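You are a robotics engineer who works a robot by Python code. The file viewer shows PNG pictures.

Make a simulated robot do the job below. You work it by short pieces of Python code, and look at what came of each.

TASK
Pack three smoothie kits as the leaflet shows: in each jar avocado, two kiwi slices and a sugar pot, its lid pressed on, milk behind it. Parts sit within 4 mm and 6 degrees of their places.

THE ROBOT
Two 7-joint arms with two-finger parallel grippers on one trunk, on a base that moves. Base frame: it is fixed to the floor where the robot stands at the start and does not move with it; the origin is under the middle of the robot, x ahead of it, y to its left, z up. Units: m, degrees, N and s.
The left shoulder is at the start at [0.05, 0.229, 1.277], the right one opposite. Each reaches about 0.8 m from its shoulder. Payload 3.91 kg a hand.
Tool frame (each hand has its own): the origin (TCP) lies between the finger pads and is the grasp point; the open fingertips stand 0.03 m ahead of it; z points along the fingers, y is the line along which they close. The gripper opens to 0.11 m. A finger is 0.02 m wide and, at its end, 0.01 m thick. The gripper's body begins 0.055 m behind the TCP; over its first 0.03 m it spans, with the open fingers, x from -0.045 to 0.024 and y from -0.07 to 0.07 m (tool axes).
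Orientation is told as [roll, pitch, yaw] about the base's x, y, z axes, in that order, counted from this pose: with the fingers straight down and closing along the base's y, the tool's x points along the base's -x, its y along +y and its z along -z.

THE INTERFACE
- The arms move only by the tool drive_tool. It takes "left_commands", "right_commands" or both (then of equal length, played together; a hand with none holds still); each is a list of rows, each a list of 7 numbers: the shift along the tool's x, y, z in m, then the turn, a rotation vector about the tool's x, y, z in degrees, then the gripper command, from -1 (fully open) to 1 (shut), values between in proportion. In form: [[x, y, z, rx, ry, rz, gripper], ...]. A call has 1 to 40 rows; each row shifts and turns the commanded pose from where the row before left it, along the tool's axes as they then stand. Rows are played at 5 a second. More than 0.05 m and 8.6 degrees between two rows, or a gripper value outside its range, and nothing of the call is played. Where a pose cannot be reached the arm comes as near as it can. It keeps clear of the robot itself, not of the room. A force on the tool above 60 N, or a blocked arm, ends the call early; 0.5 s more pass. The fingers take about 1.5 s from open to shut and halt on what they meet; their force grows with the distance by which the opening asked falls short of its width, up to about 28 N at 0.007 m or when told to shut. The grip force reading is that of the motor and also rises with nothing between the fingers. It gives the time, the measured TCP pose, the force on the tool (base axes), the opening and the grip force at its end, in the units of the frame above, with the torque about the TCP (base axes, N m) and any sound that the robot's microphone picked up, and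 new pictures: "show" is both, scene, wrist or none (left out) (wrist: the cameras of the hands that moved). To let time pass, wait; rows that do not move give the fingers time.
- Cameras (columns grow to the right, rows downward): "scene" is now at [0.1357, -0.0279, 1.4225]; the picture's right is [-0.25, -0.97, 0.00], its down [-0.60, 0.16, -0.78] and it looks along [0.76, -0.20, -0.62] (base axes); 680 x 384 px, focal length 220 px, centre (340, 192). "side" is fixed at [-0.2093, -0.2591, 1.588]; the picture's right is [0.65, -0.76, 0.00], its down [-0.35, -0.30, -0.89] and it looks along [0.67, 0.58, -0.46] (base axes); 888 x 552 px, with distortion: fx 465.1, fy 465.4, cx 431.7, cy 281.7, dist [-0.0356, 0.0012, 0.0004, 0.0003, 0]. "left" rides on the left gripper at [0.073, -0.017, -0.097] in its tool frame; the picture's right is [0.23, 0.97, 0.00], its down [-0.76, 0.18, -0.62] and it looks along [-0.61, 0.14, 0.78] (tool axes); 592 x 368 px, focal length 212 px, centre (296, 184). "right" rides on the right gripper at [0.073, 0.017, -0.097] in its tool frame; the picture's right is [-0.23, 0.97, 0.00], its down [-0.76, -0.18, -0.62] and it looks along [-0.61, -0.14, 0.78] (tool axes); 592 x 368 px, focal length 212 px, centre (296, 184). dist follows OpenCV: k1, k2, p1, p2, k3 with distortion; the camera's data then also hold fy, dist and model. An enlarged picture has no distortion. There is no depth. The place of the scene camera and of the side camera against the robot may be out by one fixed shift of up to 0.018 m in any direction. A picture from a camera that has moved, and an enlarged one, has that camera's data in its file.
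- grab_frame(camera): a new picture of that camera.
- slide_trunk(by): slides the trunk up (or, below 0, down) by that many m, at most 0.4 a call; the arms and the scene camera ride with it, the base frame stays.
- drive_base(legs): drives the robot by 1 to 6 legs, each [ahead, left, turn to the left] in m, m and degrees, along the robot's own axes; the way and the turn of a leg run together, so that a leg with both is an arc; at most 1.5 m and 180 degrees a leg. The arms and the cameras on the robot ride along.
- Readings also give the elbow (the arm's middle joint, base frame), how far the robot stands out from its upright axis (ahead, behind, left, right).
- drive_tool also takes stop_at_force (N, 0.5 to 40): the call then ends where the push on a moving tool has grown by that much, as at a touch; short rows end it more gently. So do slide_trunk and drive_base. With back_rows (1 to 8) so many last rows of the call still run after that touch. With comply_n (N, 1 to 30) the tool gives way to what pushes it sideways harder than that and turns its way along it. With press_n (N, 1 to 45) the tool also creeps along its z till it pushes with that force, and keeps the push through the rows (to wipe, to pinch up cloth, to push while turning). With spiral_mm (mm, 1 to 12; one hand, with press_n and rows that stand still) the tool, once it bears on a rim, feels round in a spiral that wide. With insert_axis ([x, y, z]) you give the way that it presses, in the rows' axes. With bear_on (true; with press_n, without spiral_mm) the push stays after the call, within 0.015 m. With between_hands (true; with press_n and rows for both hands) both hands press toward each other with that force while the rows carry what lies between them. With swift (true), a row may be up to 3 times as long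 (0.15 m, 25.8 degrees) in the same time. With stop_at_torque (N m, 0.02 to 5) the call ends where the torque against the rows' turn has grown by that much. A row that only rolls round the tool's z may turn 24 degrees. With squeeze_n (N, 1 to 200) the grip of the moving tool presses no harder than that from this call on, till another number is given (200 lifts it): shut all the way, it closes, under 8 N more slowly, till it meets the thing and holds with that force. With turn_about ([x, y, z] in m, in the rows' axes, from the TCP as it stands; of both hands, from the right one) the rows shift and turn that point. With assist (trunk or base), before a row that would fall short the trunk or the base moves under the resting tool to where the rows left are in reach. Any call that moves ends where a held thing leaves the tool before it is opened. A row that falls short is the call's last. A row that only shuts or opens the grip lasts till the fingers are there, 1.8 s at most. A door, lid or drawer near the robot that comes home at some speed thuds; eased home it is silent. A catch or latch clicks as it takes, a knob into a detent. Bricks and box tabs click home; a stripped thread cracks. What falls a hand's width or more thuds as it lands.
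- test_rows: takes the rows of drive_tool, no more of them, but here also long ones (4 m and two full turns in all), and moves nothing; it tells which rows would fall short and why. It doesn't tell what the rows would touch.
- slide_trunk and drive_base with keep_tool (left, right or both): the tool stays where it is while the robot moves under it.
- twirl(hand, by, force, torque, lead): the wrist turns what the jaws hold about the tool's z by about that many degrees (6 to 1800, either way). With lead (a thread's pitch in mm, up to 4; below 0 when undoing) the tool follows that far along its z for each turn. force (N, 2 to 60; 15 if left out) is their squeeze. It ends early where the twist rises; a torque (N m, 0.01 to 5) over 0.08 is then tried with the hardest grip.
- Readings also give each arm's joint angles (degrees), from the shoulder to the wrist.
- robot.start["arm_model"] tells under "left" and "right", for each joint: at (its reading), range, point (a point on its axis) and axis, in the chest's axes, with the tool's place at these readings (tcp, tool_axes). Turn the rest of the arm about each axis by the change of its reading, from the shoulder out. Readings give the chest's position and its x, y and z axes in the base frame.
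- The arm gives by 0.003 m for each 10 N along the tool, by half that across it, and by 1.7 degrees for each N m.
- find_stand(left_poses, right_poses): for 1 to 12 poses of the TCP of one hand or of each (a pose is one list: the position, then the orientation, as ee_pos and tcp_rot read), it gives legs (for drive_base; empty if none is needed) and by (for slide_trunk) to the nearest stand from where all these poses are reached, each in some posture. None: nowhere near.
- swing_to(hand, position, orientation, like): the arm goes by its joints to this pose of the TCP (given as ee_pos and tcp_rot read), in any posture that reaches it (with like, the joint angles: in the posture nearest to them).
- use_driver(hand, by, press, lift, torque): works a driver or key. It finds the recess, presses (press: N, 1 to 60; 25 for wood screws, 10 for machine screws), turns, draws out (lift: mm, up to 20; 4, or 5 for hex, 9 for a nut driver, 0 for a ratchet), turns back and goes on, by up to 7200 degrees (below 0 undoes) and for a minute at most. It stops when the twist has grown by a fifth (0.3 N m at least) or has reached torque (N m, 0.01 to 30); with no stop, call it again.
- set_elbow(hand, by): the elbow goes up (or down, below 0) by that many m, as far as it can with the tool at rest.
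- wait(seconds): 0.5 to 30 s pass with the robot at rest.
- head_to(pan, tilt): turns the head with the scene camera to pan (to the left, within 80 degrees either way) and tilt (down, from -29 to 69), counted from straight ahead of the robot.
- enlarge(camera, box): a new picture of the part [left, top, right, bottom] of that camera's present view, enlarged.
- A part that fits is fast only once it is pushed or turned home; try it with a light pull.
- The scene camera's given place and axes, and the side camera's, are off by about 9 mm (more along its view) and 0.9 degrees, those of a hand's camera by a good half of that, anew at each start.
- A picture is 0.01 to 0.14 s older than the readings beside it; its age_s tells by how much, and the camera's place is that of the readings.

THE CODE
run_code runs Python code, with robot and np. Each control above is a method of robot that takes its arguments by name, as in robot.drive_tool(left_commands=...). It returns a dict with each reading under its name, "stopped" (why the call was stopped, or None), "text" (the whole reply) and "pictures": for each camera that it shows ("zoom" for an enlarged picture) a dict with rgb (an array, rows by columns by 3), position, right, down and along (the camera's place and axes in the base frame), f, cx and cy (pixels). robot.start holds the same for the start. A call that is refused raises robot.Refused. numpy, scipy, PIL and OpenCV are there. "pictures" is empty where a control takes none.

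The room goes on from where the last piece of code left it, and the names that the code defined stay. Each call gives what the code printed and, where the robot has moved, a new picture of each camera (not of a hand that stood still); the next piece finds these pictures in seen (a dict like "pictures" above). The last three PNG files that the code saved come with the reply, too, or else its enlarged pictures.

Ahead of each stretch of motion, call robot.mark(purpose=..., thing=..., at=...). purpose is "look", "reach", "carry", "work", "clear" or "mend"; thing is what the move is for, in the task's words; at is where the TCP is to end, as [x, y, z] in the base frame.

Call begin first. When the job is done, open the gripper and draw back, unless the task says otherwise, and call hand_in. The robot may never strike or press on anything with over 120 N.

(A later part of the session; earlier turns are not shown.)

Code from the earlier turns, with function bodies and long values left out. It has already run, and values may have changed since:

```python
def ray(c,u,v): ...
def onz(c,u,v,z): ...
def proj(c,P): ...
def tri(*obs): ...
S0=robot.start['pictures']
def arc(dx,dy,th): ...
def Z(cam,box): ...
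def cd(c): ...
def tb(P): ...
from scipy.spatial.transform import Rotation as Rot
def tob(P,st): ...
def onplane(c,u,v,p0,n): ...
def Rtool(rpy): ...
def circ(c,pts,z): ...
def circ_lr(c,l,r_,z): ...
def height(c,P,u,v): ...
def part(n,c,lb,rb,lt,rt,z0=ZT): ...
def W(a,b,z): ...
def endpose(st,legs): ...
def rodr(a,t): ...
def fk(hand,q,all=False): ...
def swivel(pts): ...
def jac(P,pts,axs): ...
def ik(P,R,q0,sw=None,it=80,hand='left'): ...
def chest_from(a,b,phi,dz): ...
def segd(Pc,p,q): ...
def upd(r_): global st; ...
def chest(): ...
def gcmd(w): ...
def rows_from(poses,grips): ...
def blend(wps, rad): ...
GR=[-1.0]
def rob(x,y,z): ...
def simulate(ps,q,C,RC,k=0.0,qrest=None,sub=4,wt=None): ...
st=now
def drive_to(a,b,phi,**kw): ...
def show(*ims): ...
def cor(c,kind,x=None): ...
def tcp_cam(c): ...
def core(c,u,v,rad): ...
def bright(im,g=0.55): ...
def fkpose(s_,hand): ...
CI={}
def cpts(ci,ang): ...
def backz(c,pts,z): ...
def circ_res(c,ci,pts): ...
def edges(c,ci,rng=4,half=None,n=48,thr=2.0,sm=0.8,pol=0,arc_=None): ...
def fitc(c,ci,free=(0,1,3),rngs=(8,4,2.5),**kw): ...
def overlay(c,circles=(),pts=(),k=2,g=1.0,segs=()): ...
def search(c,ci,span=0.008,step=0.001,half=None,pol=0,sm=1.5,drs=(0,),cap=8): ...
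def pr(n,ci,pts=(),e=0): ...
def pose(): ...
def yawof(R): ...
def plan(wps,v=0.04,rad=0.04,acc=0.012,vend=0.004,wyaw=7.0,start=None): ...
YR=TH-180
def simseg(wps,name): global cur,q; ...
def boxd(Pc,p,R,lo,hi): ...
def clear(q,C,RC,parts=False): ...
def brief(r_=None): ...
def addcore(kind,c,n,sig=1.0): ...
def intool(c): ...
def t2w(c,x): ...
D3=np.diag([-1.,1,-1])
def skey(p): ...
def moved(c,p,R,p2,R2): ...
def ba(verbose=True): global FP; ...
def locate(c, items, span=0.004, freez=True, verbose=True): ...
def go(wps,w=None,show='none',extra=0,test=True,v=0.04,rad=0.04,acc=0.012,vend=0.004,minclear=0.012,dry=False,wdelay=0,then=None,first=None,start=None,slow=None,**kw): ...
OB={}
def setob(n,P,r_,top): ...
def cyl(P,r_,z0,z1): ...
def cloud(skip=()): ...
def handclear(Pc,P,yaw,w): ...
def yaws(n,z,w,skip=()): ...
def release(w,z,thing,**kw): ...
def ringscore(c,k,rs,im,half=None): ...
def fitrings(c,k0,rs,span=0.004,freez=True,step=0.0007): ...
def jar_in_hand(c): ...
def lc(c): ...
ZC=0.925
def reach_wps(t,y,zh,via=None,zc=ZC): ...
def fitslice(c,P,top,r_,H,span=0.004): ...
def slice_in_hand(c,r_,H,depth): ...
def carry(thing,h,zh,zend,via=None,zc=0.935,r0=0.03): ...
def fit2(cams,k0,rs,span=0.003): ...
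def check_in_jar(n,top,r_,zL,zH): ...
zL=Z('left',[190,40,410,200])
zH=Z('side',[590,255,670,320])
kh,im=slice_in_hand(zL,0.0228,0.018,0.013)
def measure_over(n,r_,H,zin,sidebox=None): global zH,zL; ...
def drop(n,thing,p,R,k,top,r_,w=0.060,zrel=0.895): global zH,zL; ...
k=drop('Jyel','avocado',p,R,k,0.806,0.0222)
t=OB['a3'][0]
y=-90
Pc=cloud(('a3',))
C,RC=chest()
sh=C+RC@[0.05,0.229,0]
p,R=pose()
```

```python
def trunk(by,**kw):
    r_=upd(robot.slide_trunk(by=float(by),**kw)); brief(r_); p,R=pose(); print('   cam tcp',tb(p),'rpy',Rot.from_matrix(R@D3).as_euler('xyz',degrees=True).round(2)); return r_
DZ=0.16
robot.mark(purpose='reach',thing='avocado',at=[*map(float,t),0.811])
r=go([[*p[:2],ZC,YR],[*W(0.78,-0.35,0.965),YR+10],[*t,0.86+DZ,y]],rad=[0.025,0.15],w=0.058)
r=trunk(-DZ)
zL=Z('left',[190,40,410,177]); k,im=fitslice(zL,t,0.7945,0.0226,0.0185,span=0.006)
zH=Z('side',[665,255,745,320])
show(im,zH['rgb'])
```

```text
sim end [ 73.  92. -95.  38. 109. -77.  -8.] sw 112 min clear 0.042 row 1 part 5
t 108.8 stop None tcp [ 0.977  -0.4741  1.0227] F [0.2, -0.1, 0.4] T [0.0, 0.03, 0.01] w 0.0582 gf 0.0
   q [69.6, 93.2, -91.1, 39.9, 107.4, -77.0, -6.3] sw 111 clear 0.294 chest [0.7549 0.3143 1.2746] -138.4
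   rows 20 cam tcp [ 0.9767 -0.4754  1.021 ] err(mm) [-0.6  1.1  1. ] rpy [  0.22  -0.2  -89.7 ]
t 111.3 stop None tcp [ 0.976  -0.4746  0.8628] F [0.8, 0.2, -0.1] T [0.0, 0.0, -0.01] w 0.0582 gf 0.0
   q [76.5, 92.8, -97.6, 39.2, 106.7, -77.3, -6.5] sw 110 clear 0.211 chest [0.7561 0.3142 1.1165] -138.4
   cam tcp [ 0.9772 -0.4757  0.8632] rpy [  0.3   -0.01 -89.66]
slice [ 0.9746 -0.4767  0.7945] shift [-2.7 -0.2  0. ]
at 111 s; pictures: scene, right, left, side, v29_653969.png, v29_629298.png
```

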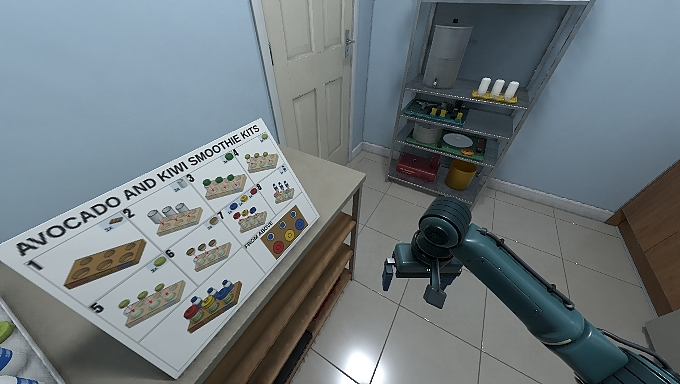

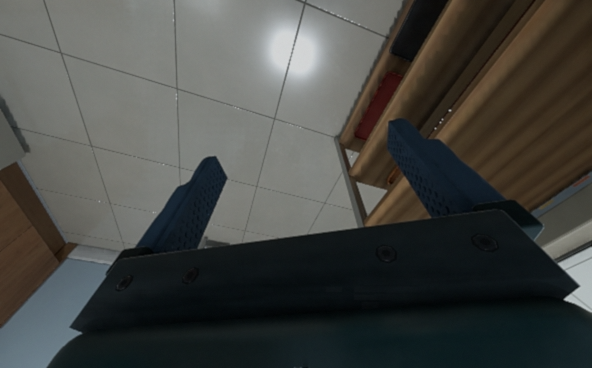

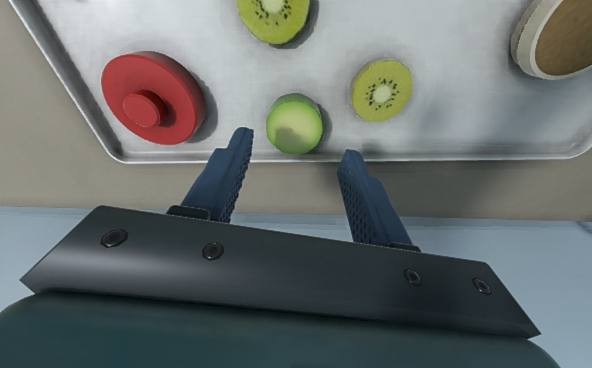

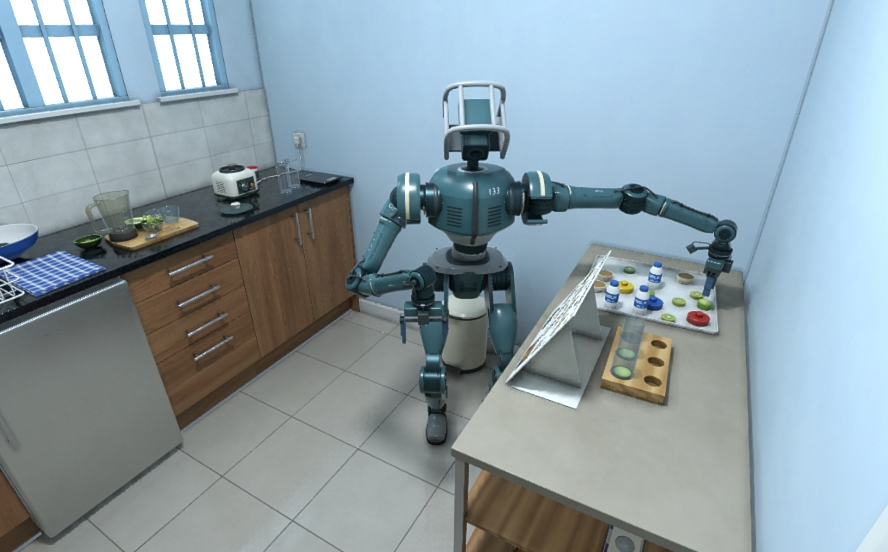

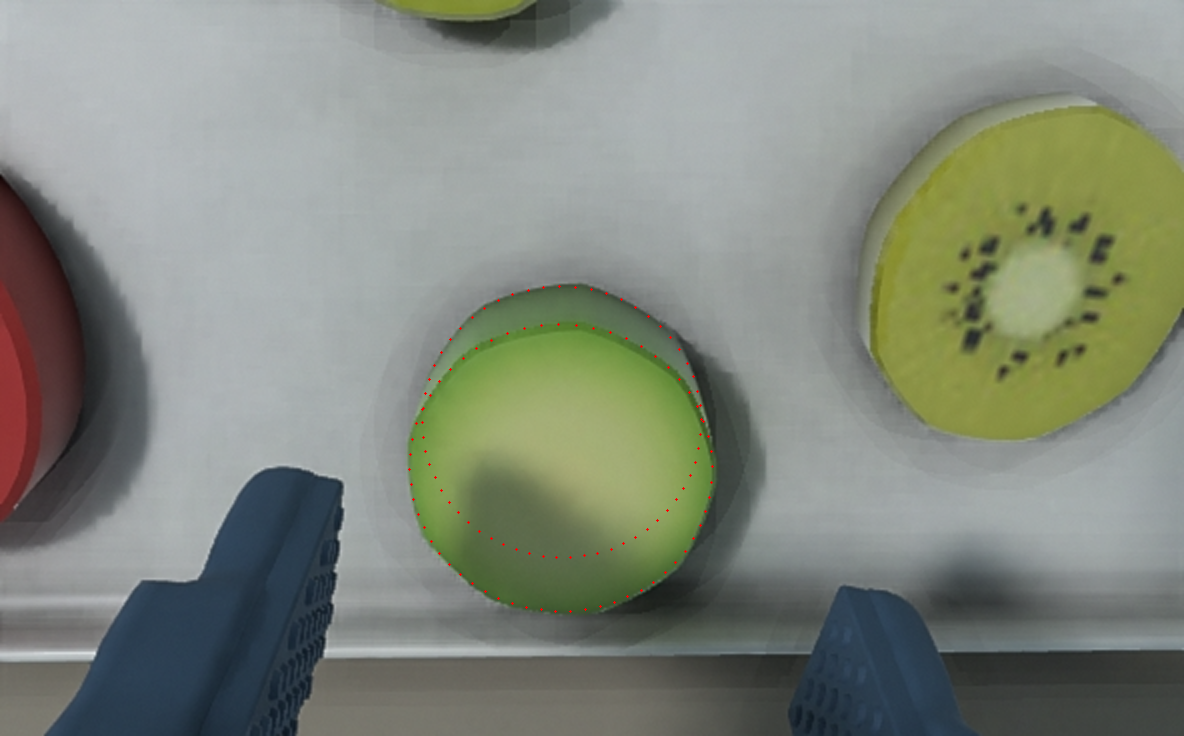

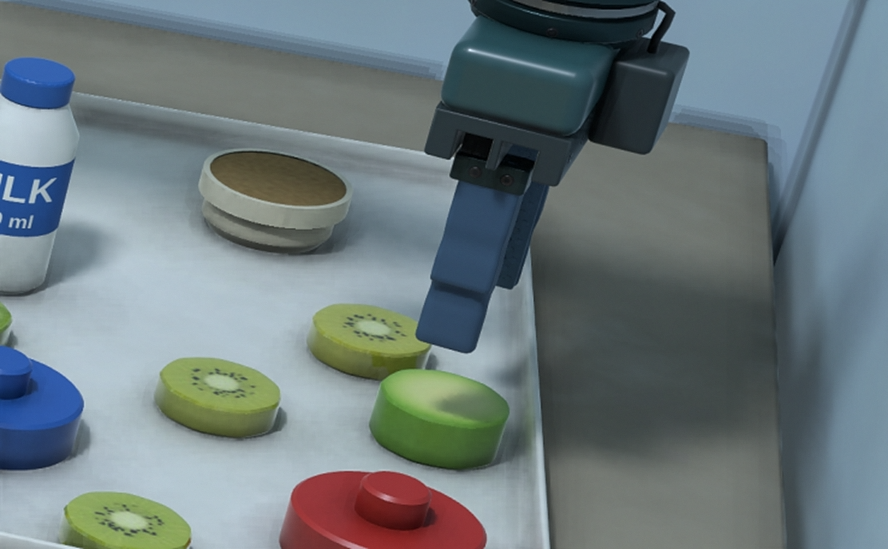

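```python
def dwell(n=2):
    r_=upd(robot.drive_tool(left_commands=[[0,0,0,0,0,0,GR[0]]]*n,show='none')); print('held',r_['left_grip_width'],r_['left_finger_force'])
def grip(P,y,z,sq,wlo,whi,zmid=None):
    wps=([[*P[:2],zmid,y]] if zmid else [])+[[*P[:2],z,y]]
    go(wps,rad=0.01,extra=1,then=0.0,squeeze_n=sq); dwell(2); assert wlo<st['left_grip_width']<whi and st['stopped'] is None
grip(k,y,0.8115,12,0.040,0.049,zmid=0.835)
zL0=Z('left',[190,40,410,200]); kh,im=slice_in_hand(zL0,0.0226,0.0185,0.013); show(im)
assert kh[2]>-0.022
del OB['a3']; h=CI['Jred']
robot.mark(purpose='carry',thing='avocado',at=[float(h[0]),float(h[1]),0.895])
trunk(DZ)
p,R=pose()
r=go([[*W(0.78,-0.35,0.955),YR+10],[*h[:2],0.937,YR],[*h[:2],0.910,YR]],rad=[0.1,0.024])
p,R,k=measure_over('Jred',0.0226,0.0185,-0.018)
```

```text
sim end [  67.   86. -107.   32.  124.  -69.  -12.] sw 128 min clear 0.191 row 5 part 0
t 114.0 stop None tcp [ 0.9751 -0.4766  0.8111] F [0.5, 0.3, -0.5] T [-0.03, -0.04, 0.02] w 0.0429 gf 9.3
   q [66.9, 86.8, -105.5, 32.6, 123.0, -69.1, -11.7] sw 127 clear 0.192 chest [0.7561 0.3142 1.1165] -138.4
   rows 7 cam tcp [ 0.9735 -0.4766  0.8104] err(mm) [-1.1  0.1 -1.1] rpy [  0.3   -0.04 -90.15]
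held 0.043 10.1
in hand [ -1.5   0.6 -15.3]
t 117.1 stop None tcp [ 0.9738 -0.4758  0.9707] F [-0.1, -0.5, -0.3] T [-0.01, 0.03, -0.02] w 0.0429 gf 10.7
   q [65.9, 86.7, -104.9, 32.3, 123.5, -69.1, -11.9] sw 128 clear 0.275 chest [0.7559 0.3133 1.2766] -138.4
   cam tcp [ 0.9752 -0.4769  0.9699] rpy [  0.07  -0.06 -90.01]
sim end [ 70.  71. -97.  88.  84. -64. -12.] sw 105 min clear 0.038 row 15 part 5
t 121.1 stop None tcp [ 0.6184 -0.2865  0.9116] F [0.3, 0.4, -0.2] T [0.0, -0.02, 0.0] w 0.0429 gf 10.8
   q [69.1, 71.5, -95.9, 88.3, 83.5, -64.1, -11.7] sw 105 clear 0.037 chest [0.7557 0.3152 1.2778] -138.4
   rows 18 cam tcp [ 0.6174 -0.2868  0.9103] err(mm) [-0.9  0.7  0.3] rpy [   0.08   -0.05 -168.93]
   seen [-0.4  0.4  0. ] 48 0.14
   tcp [ 0.6178 -0.2871  0.9104] shift [ 0.4 -0.3  0.1]
held top [ 0.6185 -0.2867  0.8935] in hand [  0.7   0.4 -16.9] from jar [0.2 0.8]
at 121 s; pictures: scene, right, left, side, v31_310494.png, v33_212228.png, v33_641644.png
```

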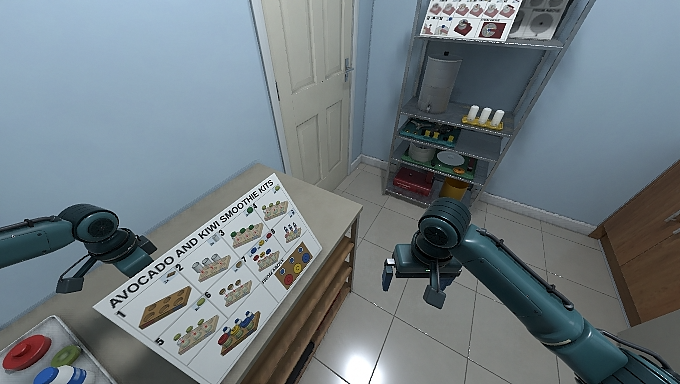

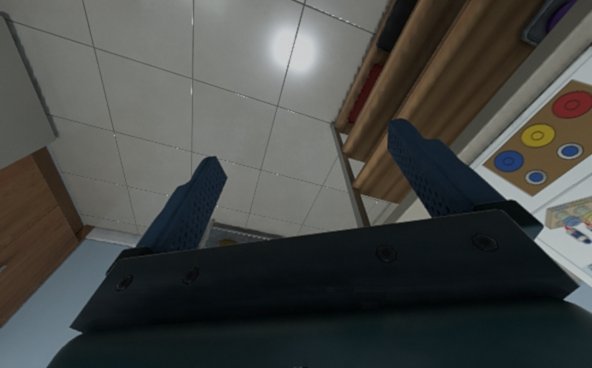

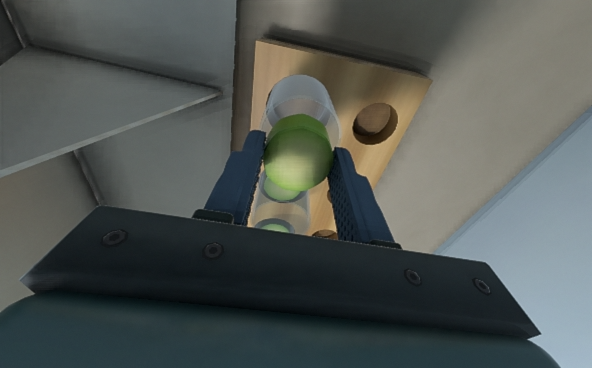

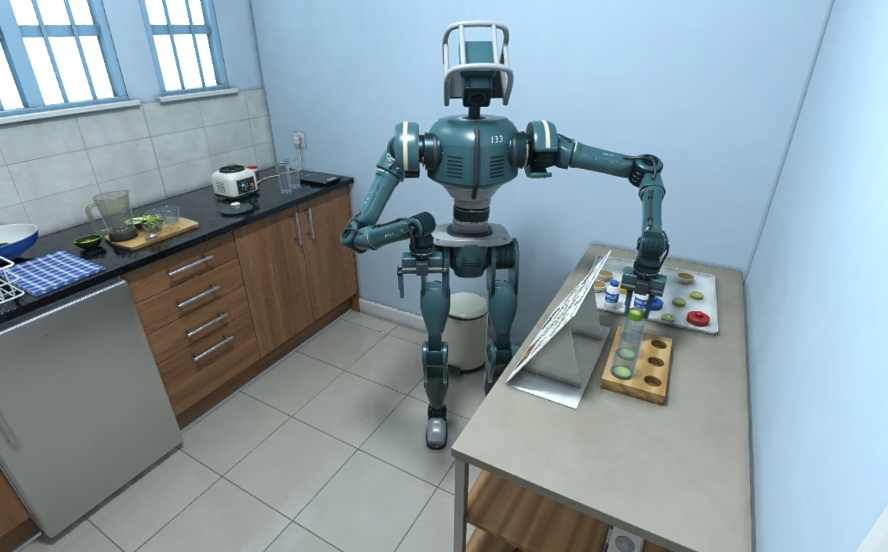

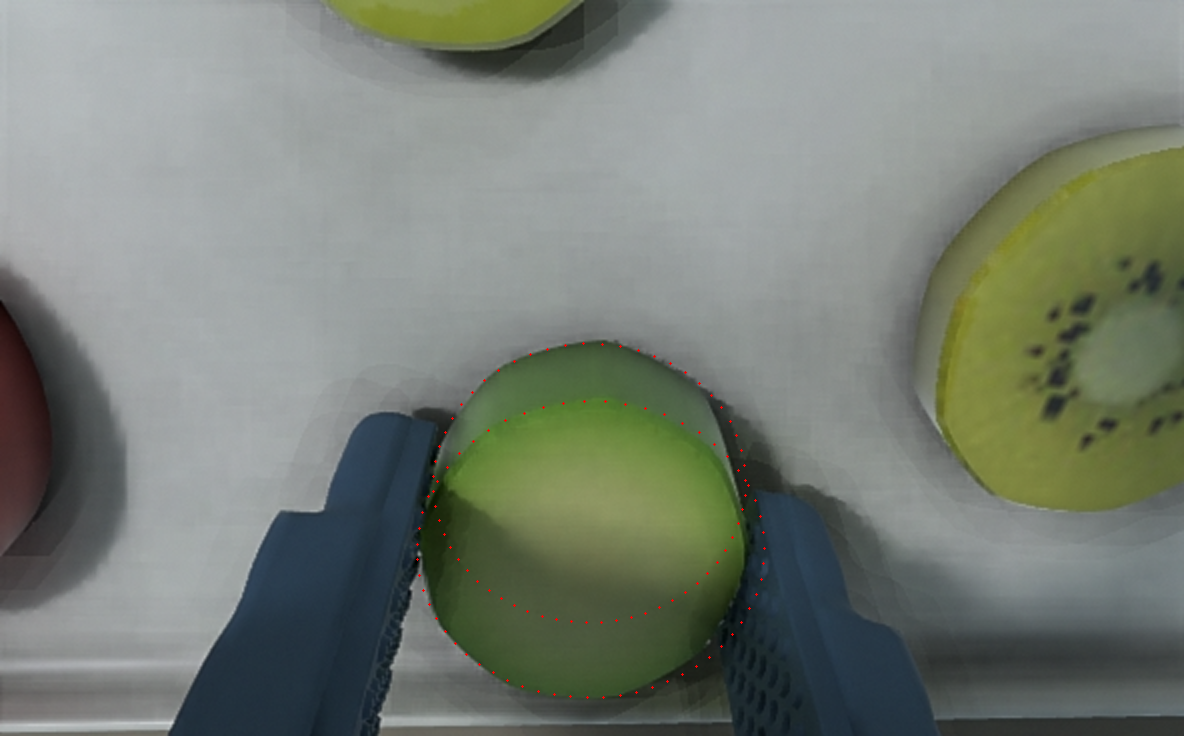

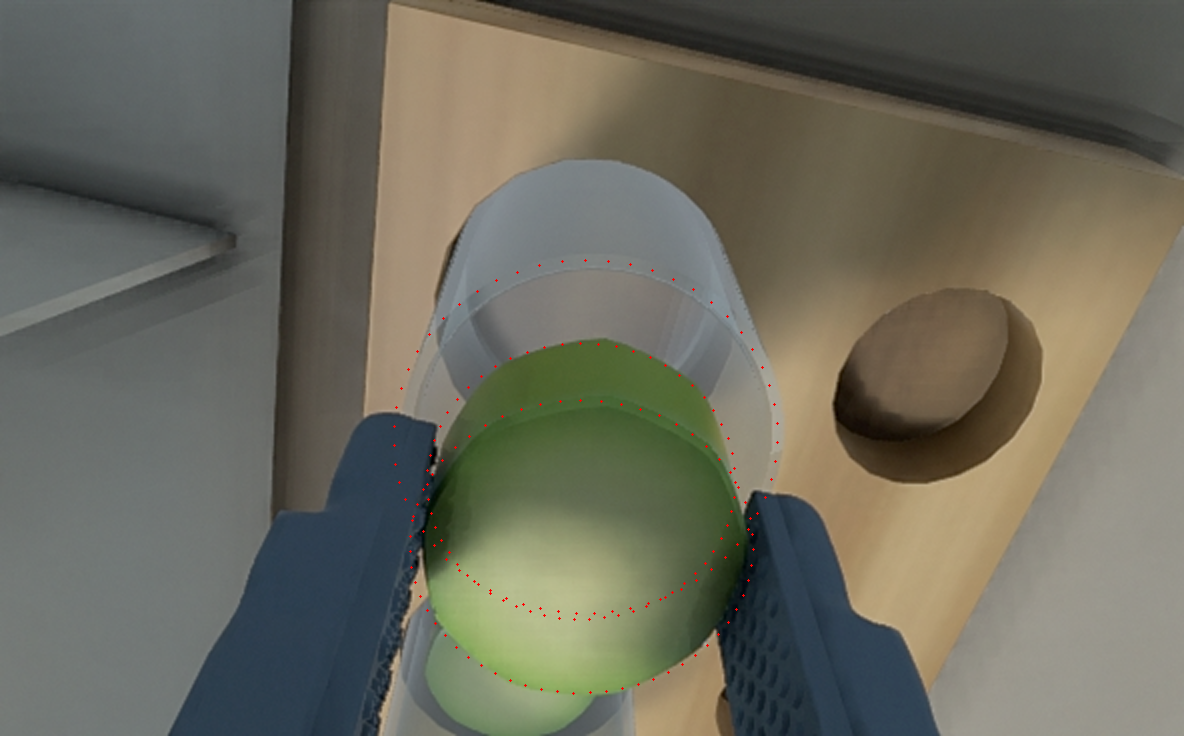

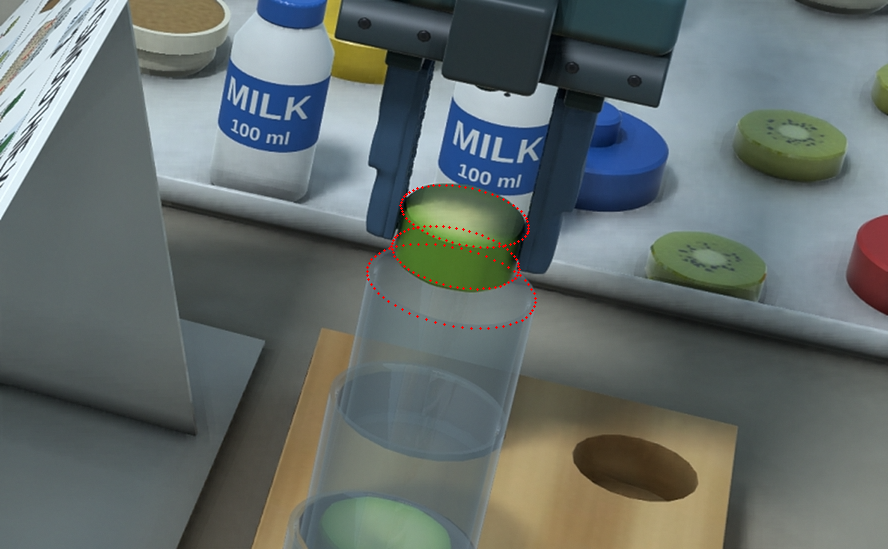

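```python
k=drop('Jred','avocado',p,R,k,0.806,0.0222,w=0.058)
def yaws(n,z,w,skip=(),lo=-210,hi=-10):
    Pc=cloud((n,)+tuple(skip)); P=np.r_[OB[n][0],z]
    print(n,tb(P)[:2],' '.join(f'{y}:{handclear(Pc,P,y,w)*1000:.0f}' for y in range(lo,hi+1,10)))
for i in range(1,7): yaws(f'k{i}',0.8085,0.056)
```

```text
sim end [ 67.  70. -96.  86.  84. -62. -12.] sw 106 min clear 0.036 row 2 part 7
t 121.9 stop None tcp [ 0.6181 -0.2865  0.8977] F [0.6, -0.1, -1.1] T [0.01, -0.03, 0.0] w 0.0429 gf 11.3
   q [67.4, 70.3, -96.2, 86.5, 83.3, -62.2, -11.9] sw 106 clear 0.034 chest [0.7556 0.3152 1.2778] -138.4
   rows 4 cam tcp [ 0.6178 -0.2872  0.8965] err(mm) [0.1 0.7 1.5] rpy [   0.21   -0.06 -168.78]
released 0.0577 [-0.6, -0.1, 0.4] None []
top in jar [ 0.6186 -0.2875  0.8064] off centre (mm) [0.3 0. ]
k1 [ 1.1409 -0.2031] -210:43 -200:47 -190:53 -180:56 -170:61 -160:66 -150:59 -140:52 -130:47 -120:43 -110:40 -100:38 -90:37 -80:38 -70:38 -60:37 -50:38 -40:40 -30:43 -20:47 -10:53
k2 [ 0.9781 -0.2936] -210:8 -200:13 -190:11 -180:10 -170:11 -160:11 -150:10 -140:12 -130:9 -120:0 -110:0 -100:0 -90:0 -80:0 -70:0 -60:0 -50:1 -40:5 -30:8 -20:4 -10:5
k3 [ 0.8275 -0.3751] -210:0 -200:0 -190:1 -180:7 -170:13 -160:12 -150:6 -140:0 -130:0 -120:0 -110:0 -100:0 -90:0 -80:1 -70:1 -60:0 -50:0 -40:0 -30:0 -20:0 -10:1
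k4 [ 0.9611 -0.3974] -210:34 -200:35 -190:38 -180:32 -170:26 -160:22 -150:21 -140:22 -130:22 -120:21 -110:21 -100:24 -90:29 -80:34 -70:35 -60:34 -50:35 -40:35 -30:34 -20:35 -10:38
k5 [ 1.0422 -0.4494] -210:20 -200:17 -190:15 -180:14 -170:15 -160:15 -150:14 -140:15 -130:17 -120:20 -110:24 -100:29 -90:31 -80:34 -70:38 -60:34 -50:28 -40:24 -30:20 -20:17 -10:15
k6 [ 0.8379 -0.1071] -210:0 -200:0 -190:0 -180:2 -170:4 -160:3 -150:1 -140:0 -130:0 -120:0 -110:0 -100:0 -90:5 -80:11 -70:10 -60:3 -50:0 -40:0 -30:0 -20:0 -10:0
at 123 s; pictures: scene, left, side, v35_63522.png, v35_332990.png
```

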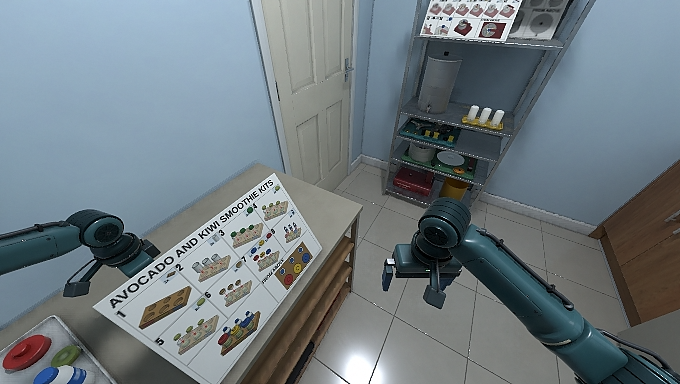

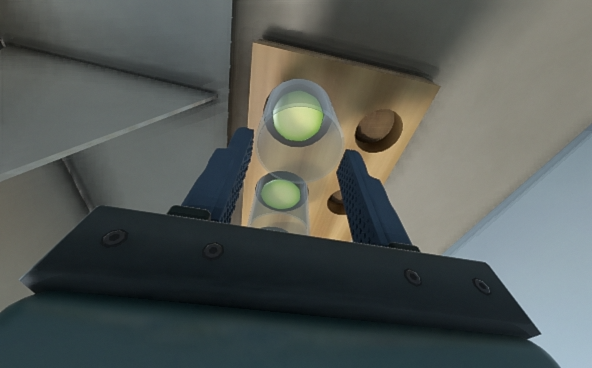

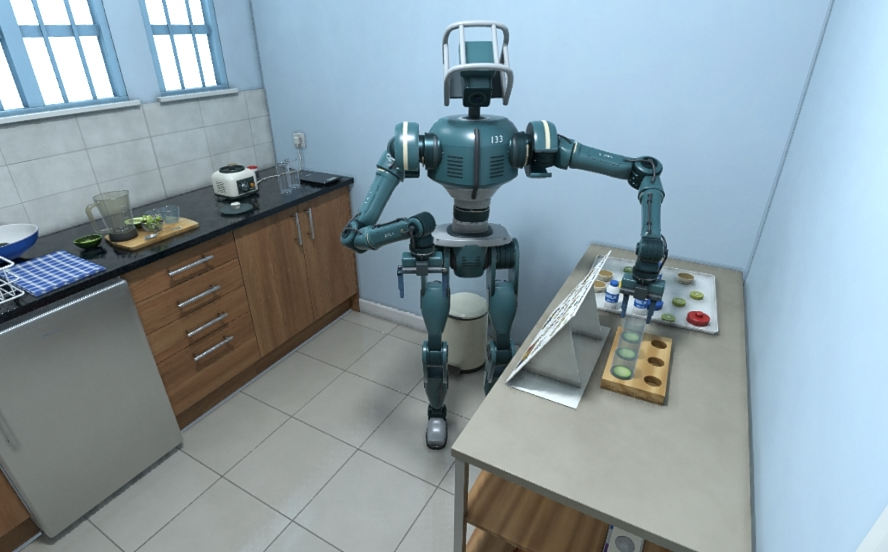

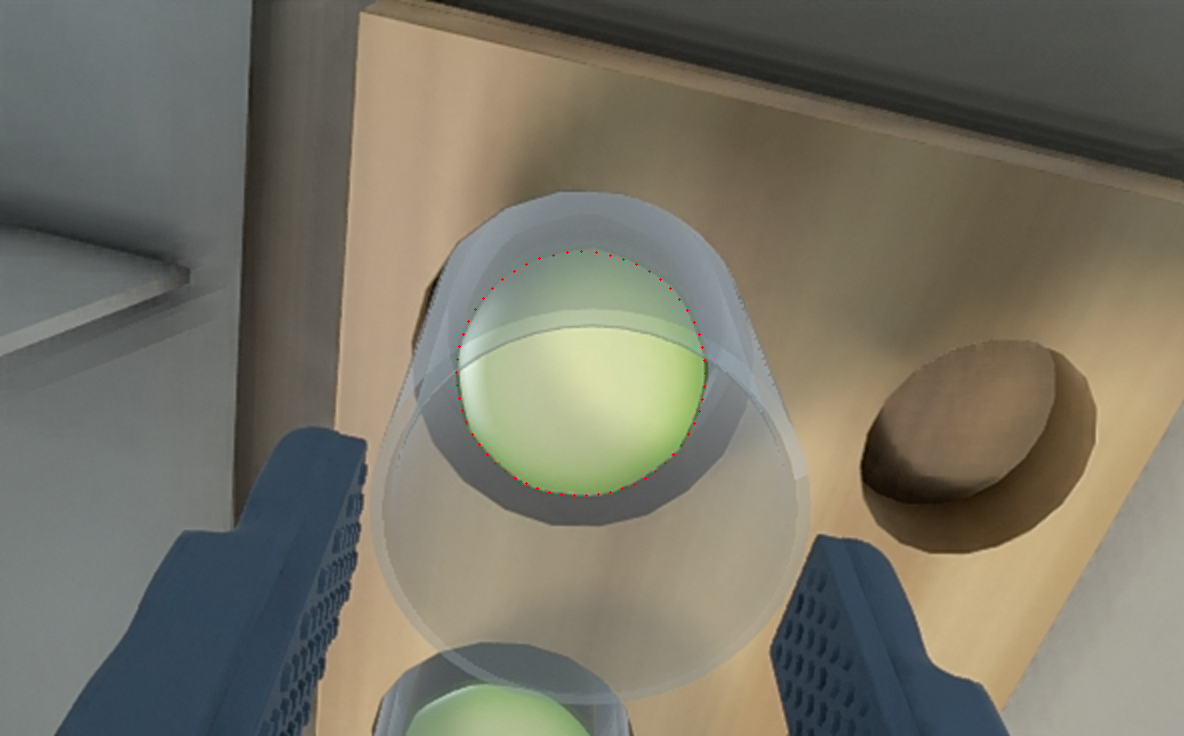

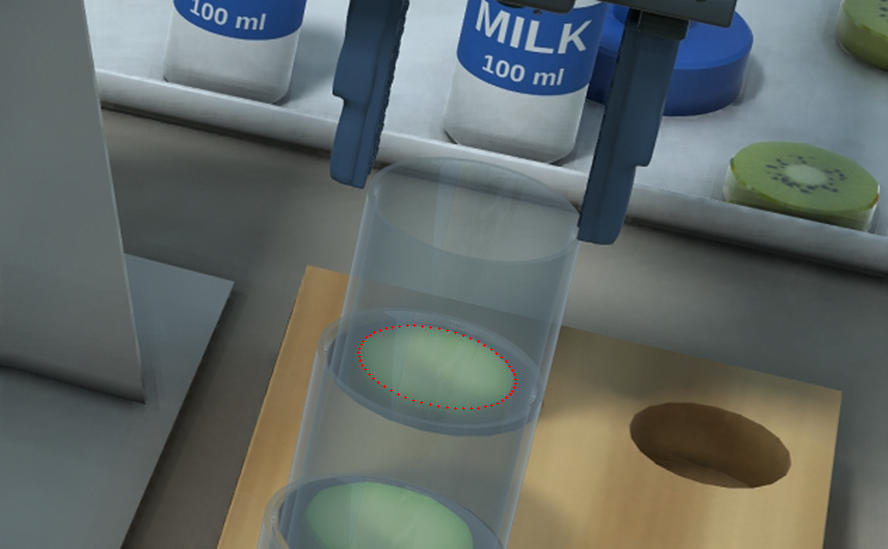

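```python
KR,KH,KT=0.022,0.0115,0.7875
def reach_kiwi(n,y,via=None,zh=0.845,w=0.058):
    global zL,zH
    t=OB[n][0]; wps,rad=reach_wps(t,y,zh,via=via)
    robot.mark(purpose='reach',thing='kiwi slice',at=[*map(float,t),0.8085])
    go(wps,rad=rad,w=w)
    return look_kiwi(n)
def look_kiwi(n):
    global zL,zH
    t=OB[n][0]; zL=Z('left',[190,40,410,177]); k,im=fitslice(zL,t,KT,KR,KH)
    u,v=proj(cor(S0['side'],'side'),[*t,0.81]); zH=Z('side',[int(u-37),int(v-30),int(u+37),int(v+20)])
    show(im,zH['rgb']); return k
y=YR; k=reach_kiwi('k4',y,via=[(0.78,-0.345,YR)])
```

```text
sim end [  57.   87. -123.   54.  141.  -41.  -87.] sw 152 min clear 0.039 row 0 part 7
t 126.1 stop None tcp [ 0.9584 -0.3984  0.8455] F [-0.3, 0.2, -0.4] T [0.02, -0.01, -0.03] w 0.0577 gf 0.0
   q [56.8, 87.2, -120.3, 54.5, 137.8, -42.2, -84.8] sw 150 clear 0.264 chest [0.7557 0.3142 1.2749] -138.4
   rows 16 cam tcp [ 0.9588 -0.3981  0.8445] err(mm) [-2.3 -0.7 -0.5] rpy [  -0.24    0.23 -168.89]
slice [ 0.9607 -0.3968  0.7875] shift [-0.4  0.6  0. ]
at 126 s; pictures: scene, left, side, v36_234748.png, v36_187276.png
```

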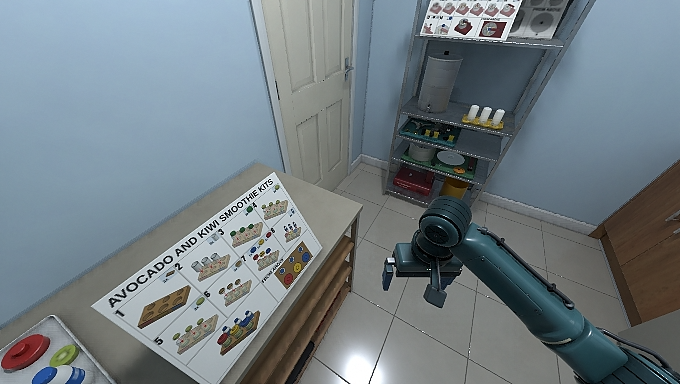

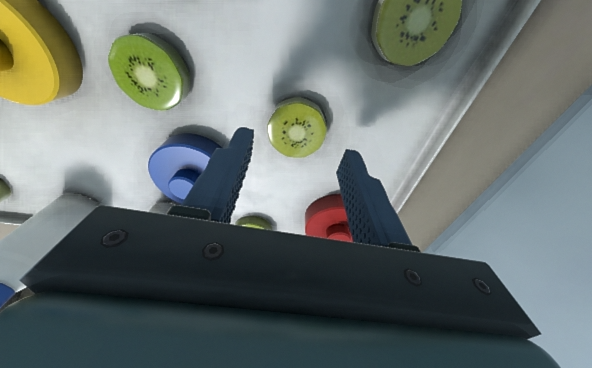

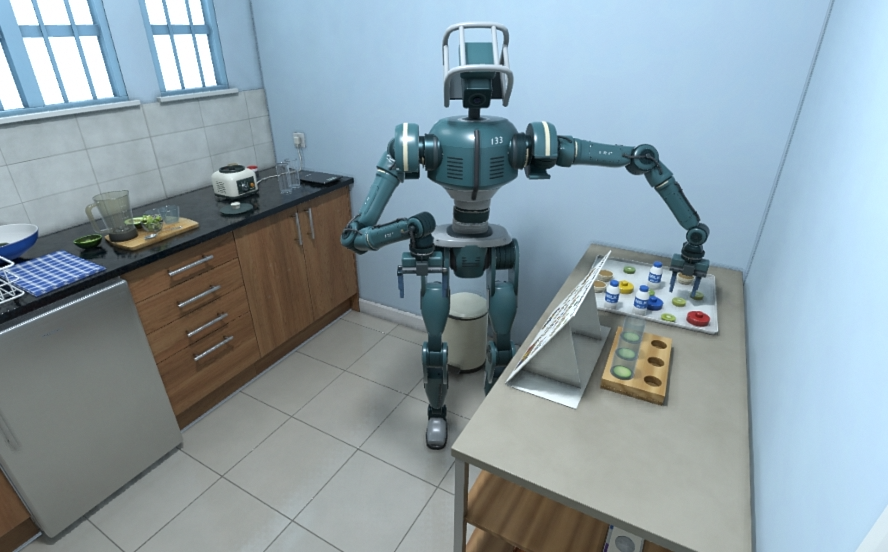

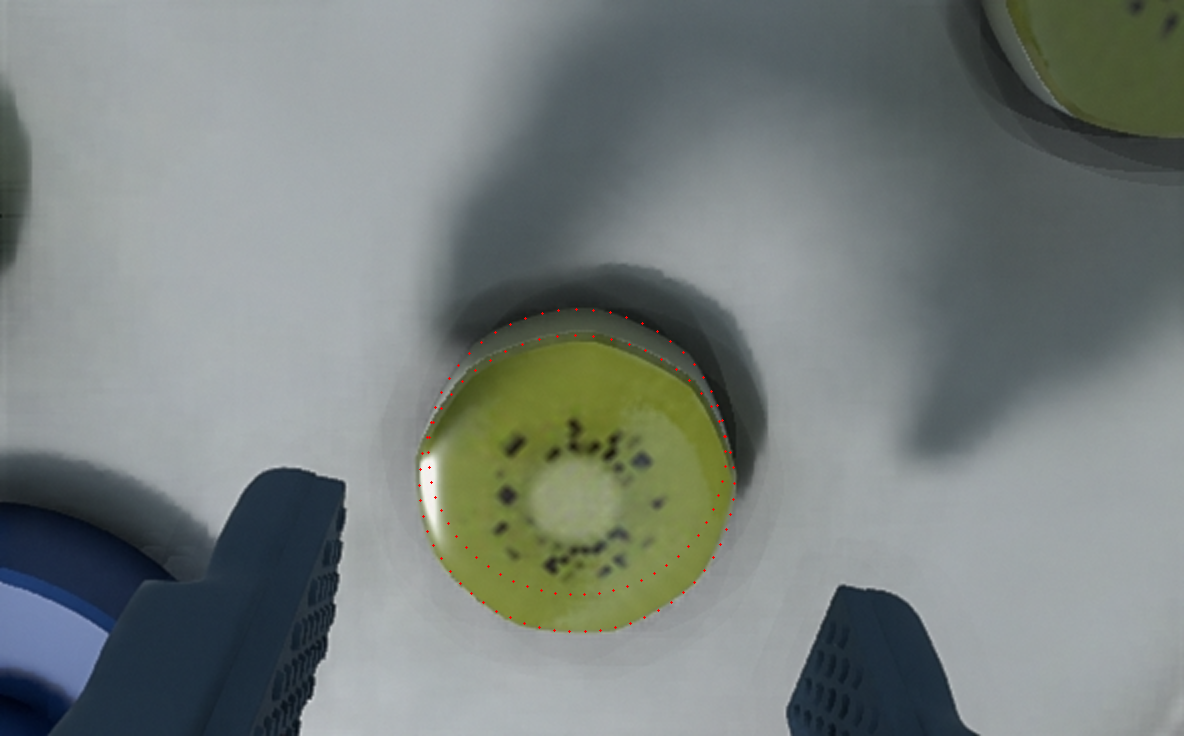

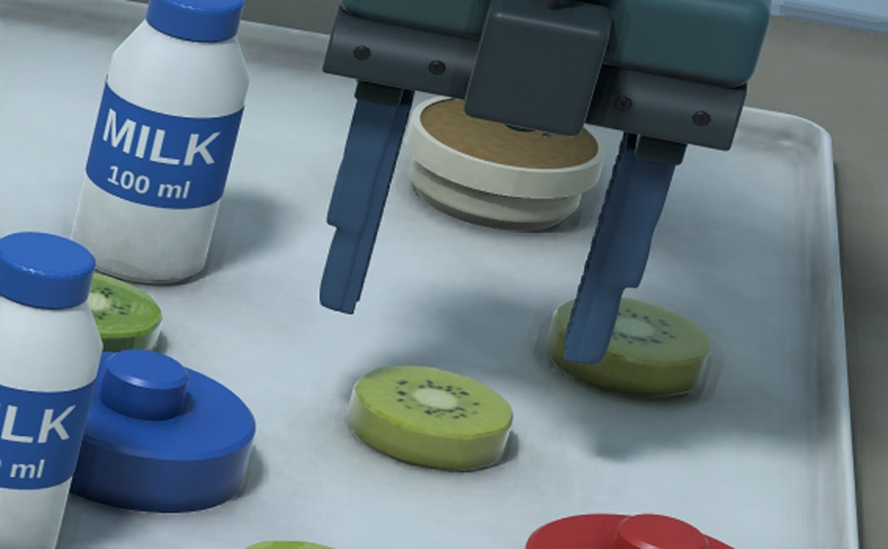

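```python
def take_kiwi(n,k,y,jar,via=None,zmid=0.825,sq=12):
    grip(k,y,0.8083,sq,0.039,0.048,zmid=zmid); del OB[n]
    carry('kiwi slice',CI[jar],0.906,0.895,via=via,zc=0.933)
    return measure_over(jar,KR,KH,-0.021)
p,R,k=take_kiwi('k4',k,y,'Jblu',via=[(0.78,-0.345,YR)])
```

```text
sim end [  48.   80. -122.   46.  154.  -39.  -94.] sw 161 min clear 0.239 row 4 part 1
t 129.2 stop None tcp [ 0.9603 -0.3966  0.8096] F [0.3, 0.7, -0.1] T [0.0, 0.01, 0.01] w 0.0374 gf 8.5
   q [47.2, 80.2, -120.5, 46.9, 153.0, -39.4, -93.7] sw 161 clear 0.241 chest [0.7558 0.3142 1.2749] -138.4
   rows 6 cam tcp [ 0.9612 -0.3971  0.8084] err(mm) [ 0.5 -0.3  0.1] rpy [   0.05   -0.17 -168.92]
held 0.0353 10.1
Traceback (most recent call last):
  File "code62", line 6, in <module>
    p,R,k=take_kiwi('k4',k,y,'Jblu',via=[(0.78,-0.345,YR)])
          ~~~~~~~~~^^^^^^^^^^^^^^^^^^^^^^^^^^^^^^^^^^^^^^^^
  File "code62", line 3, in take_kiwi
    grip(k,y,0.8083,sq,0.039,0.048,zmid=zmid); del OB[n]
    ~~~~^^^^^^^^^^^^^^^^^^^^^^^^^^^^^^^^^^^^^
  File "code59", line 6, in grip
    go(wps,rad=0.01,extra=1,then=0.0,squeeze_n=sq); dwell(2); assert wlo<st['left_grip_width']<whi and st['stopped'] is None
                                                                     ^^^^^^^^^^^^^^^^^^^^^^^^^^^^^^^^^^^^^^^^^^^^^^^^^^^^^^^
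AssertionError
at 130 s; pictures: scene, left, side
```

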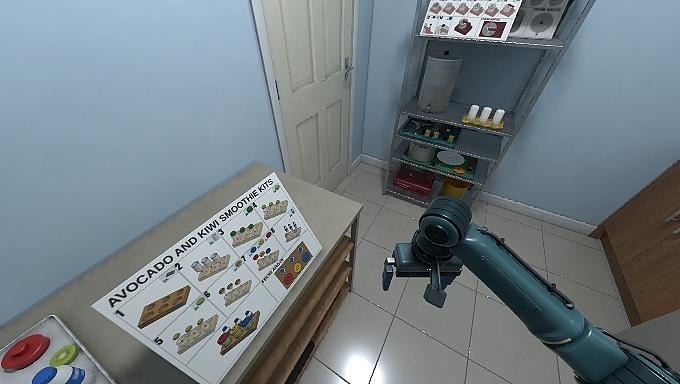

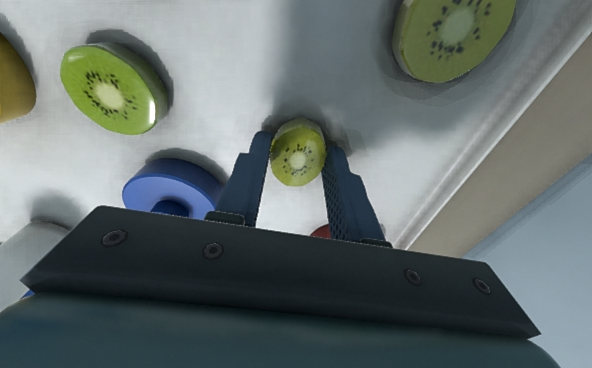

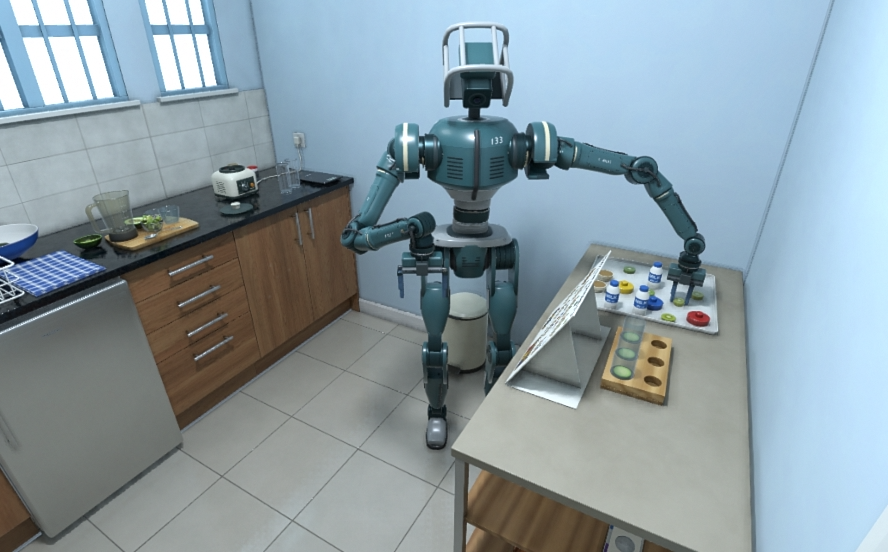

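```python
zLa=Z('left',[230,90,370,200])
robot.mark(purpose='mend',thing='kiwi slice',at=[*map(float,pose()[0])])
r=upd(robot.drive_tool(left_commands=[[0,0,0,0,0,0,1.0]]*3,show='none',squeeze_n=4)); brief()
zL=Z('left',[230,90,370,200]); zH=Z('side',[650,275,710,320])
show(zLa['rgb'],zL['rgb'],zH['rgb'])
```

```text
t 130.5 stop None tcp [ 0.9603 -0.3967  0.8096] F [0.7, -0.4, -0.2] T [-0.02, -0.03, 0.02] w 0.036 gf 6.0
   q [47.1, 80.2, -120.5, 46.9, 153.0, -39.4, -93.7] sw 161 clear 0.241 chest [0.7558 0.3142 1.2749] -138.4
at 131 s; pictures: scene, side, v39_709412.png, v39_3328.png, v39_323976.png
```

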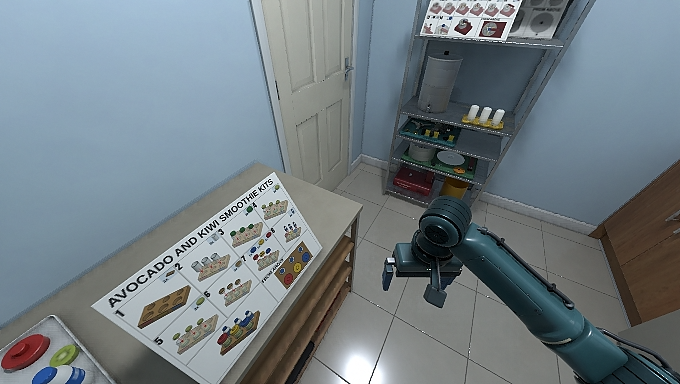

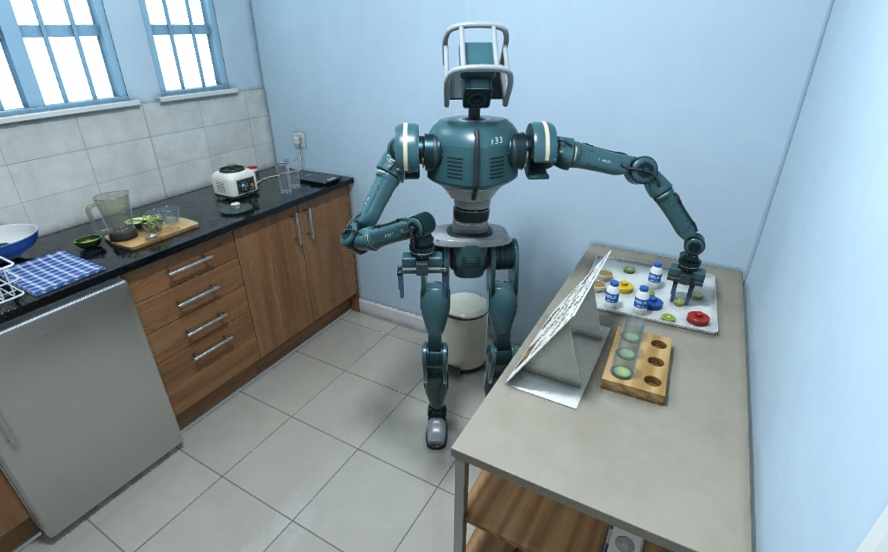

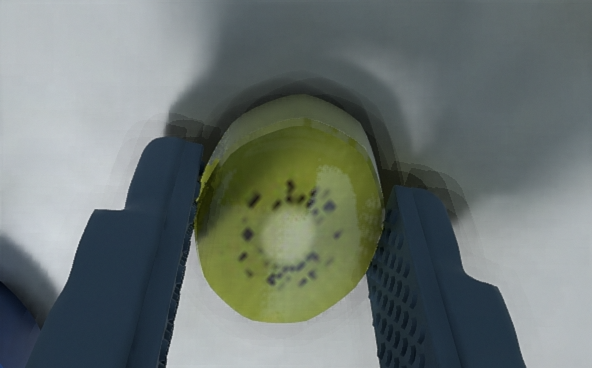

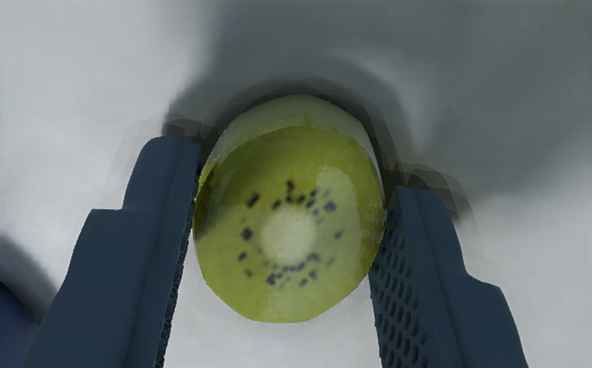

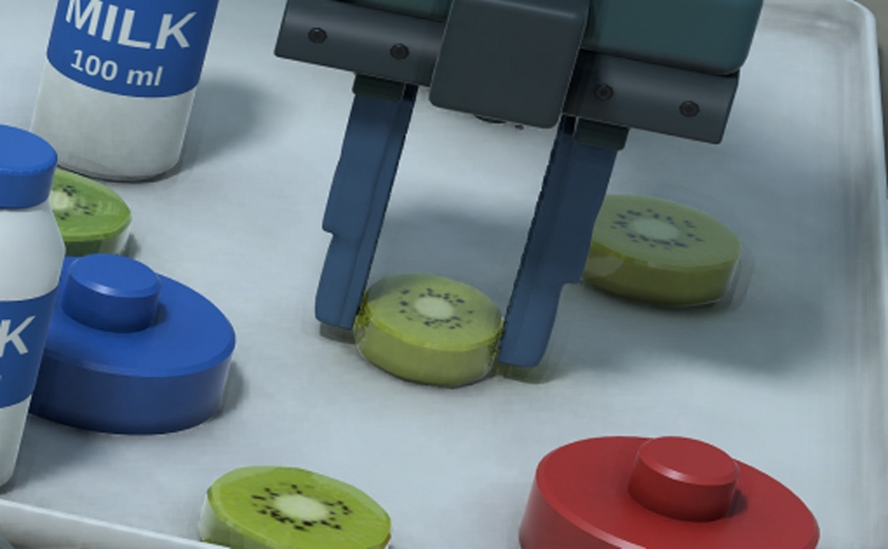

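```python
GR[0]=gcmd(0.0395)
r=upd(robot.drive_tool(left_commands=[[0,0,0,0,0,0,GR[0]]]*2,show='none',squeeze_n=8)); brief()
zL=Z('left',[230,90,370,200]); zH=Z('side',[650,275,710,320])
show(zL['rgb'],zH['rgb'])
```

```text
t 131.1 stop None tcp [ 0.9603 -0.3967  0.8095] F [0.1, -0.8, 0.1] T [0.05, 0.01, 0.03] w 0.0397 gf 1.4
   q [47.2, 80.2, -120.5, 46.9, 153.0, -39.4, -93.7] sw 161 clear 0.241 chest [0.7558 0.3142 1.2749] -138.4
at 131 s; pictures: scene, left, side, v40_217469.png, v40_295556.png
```

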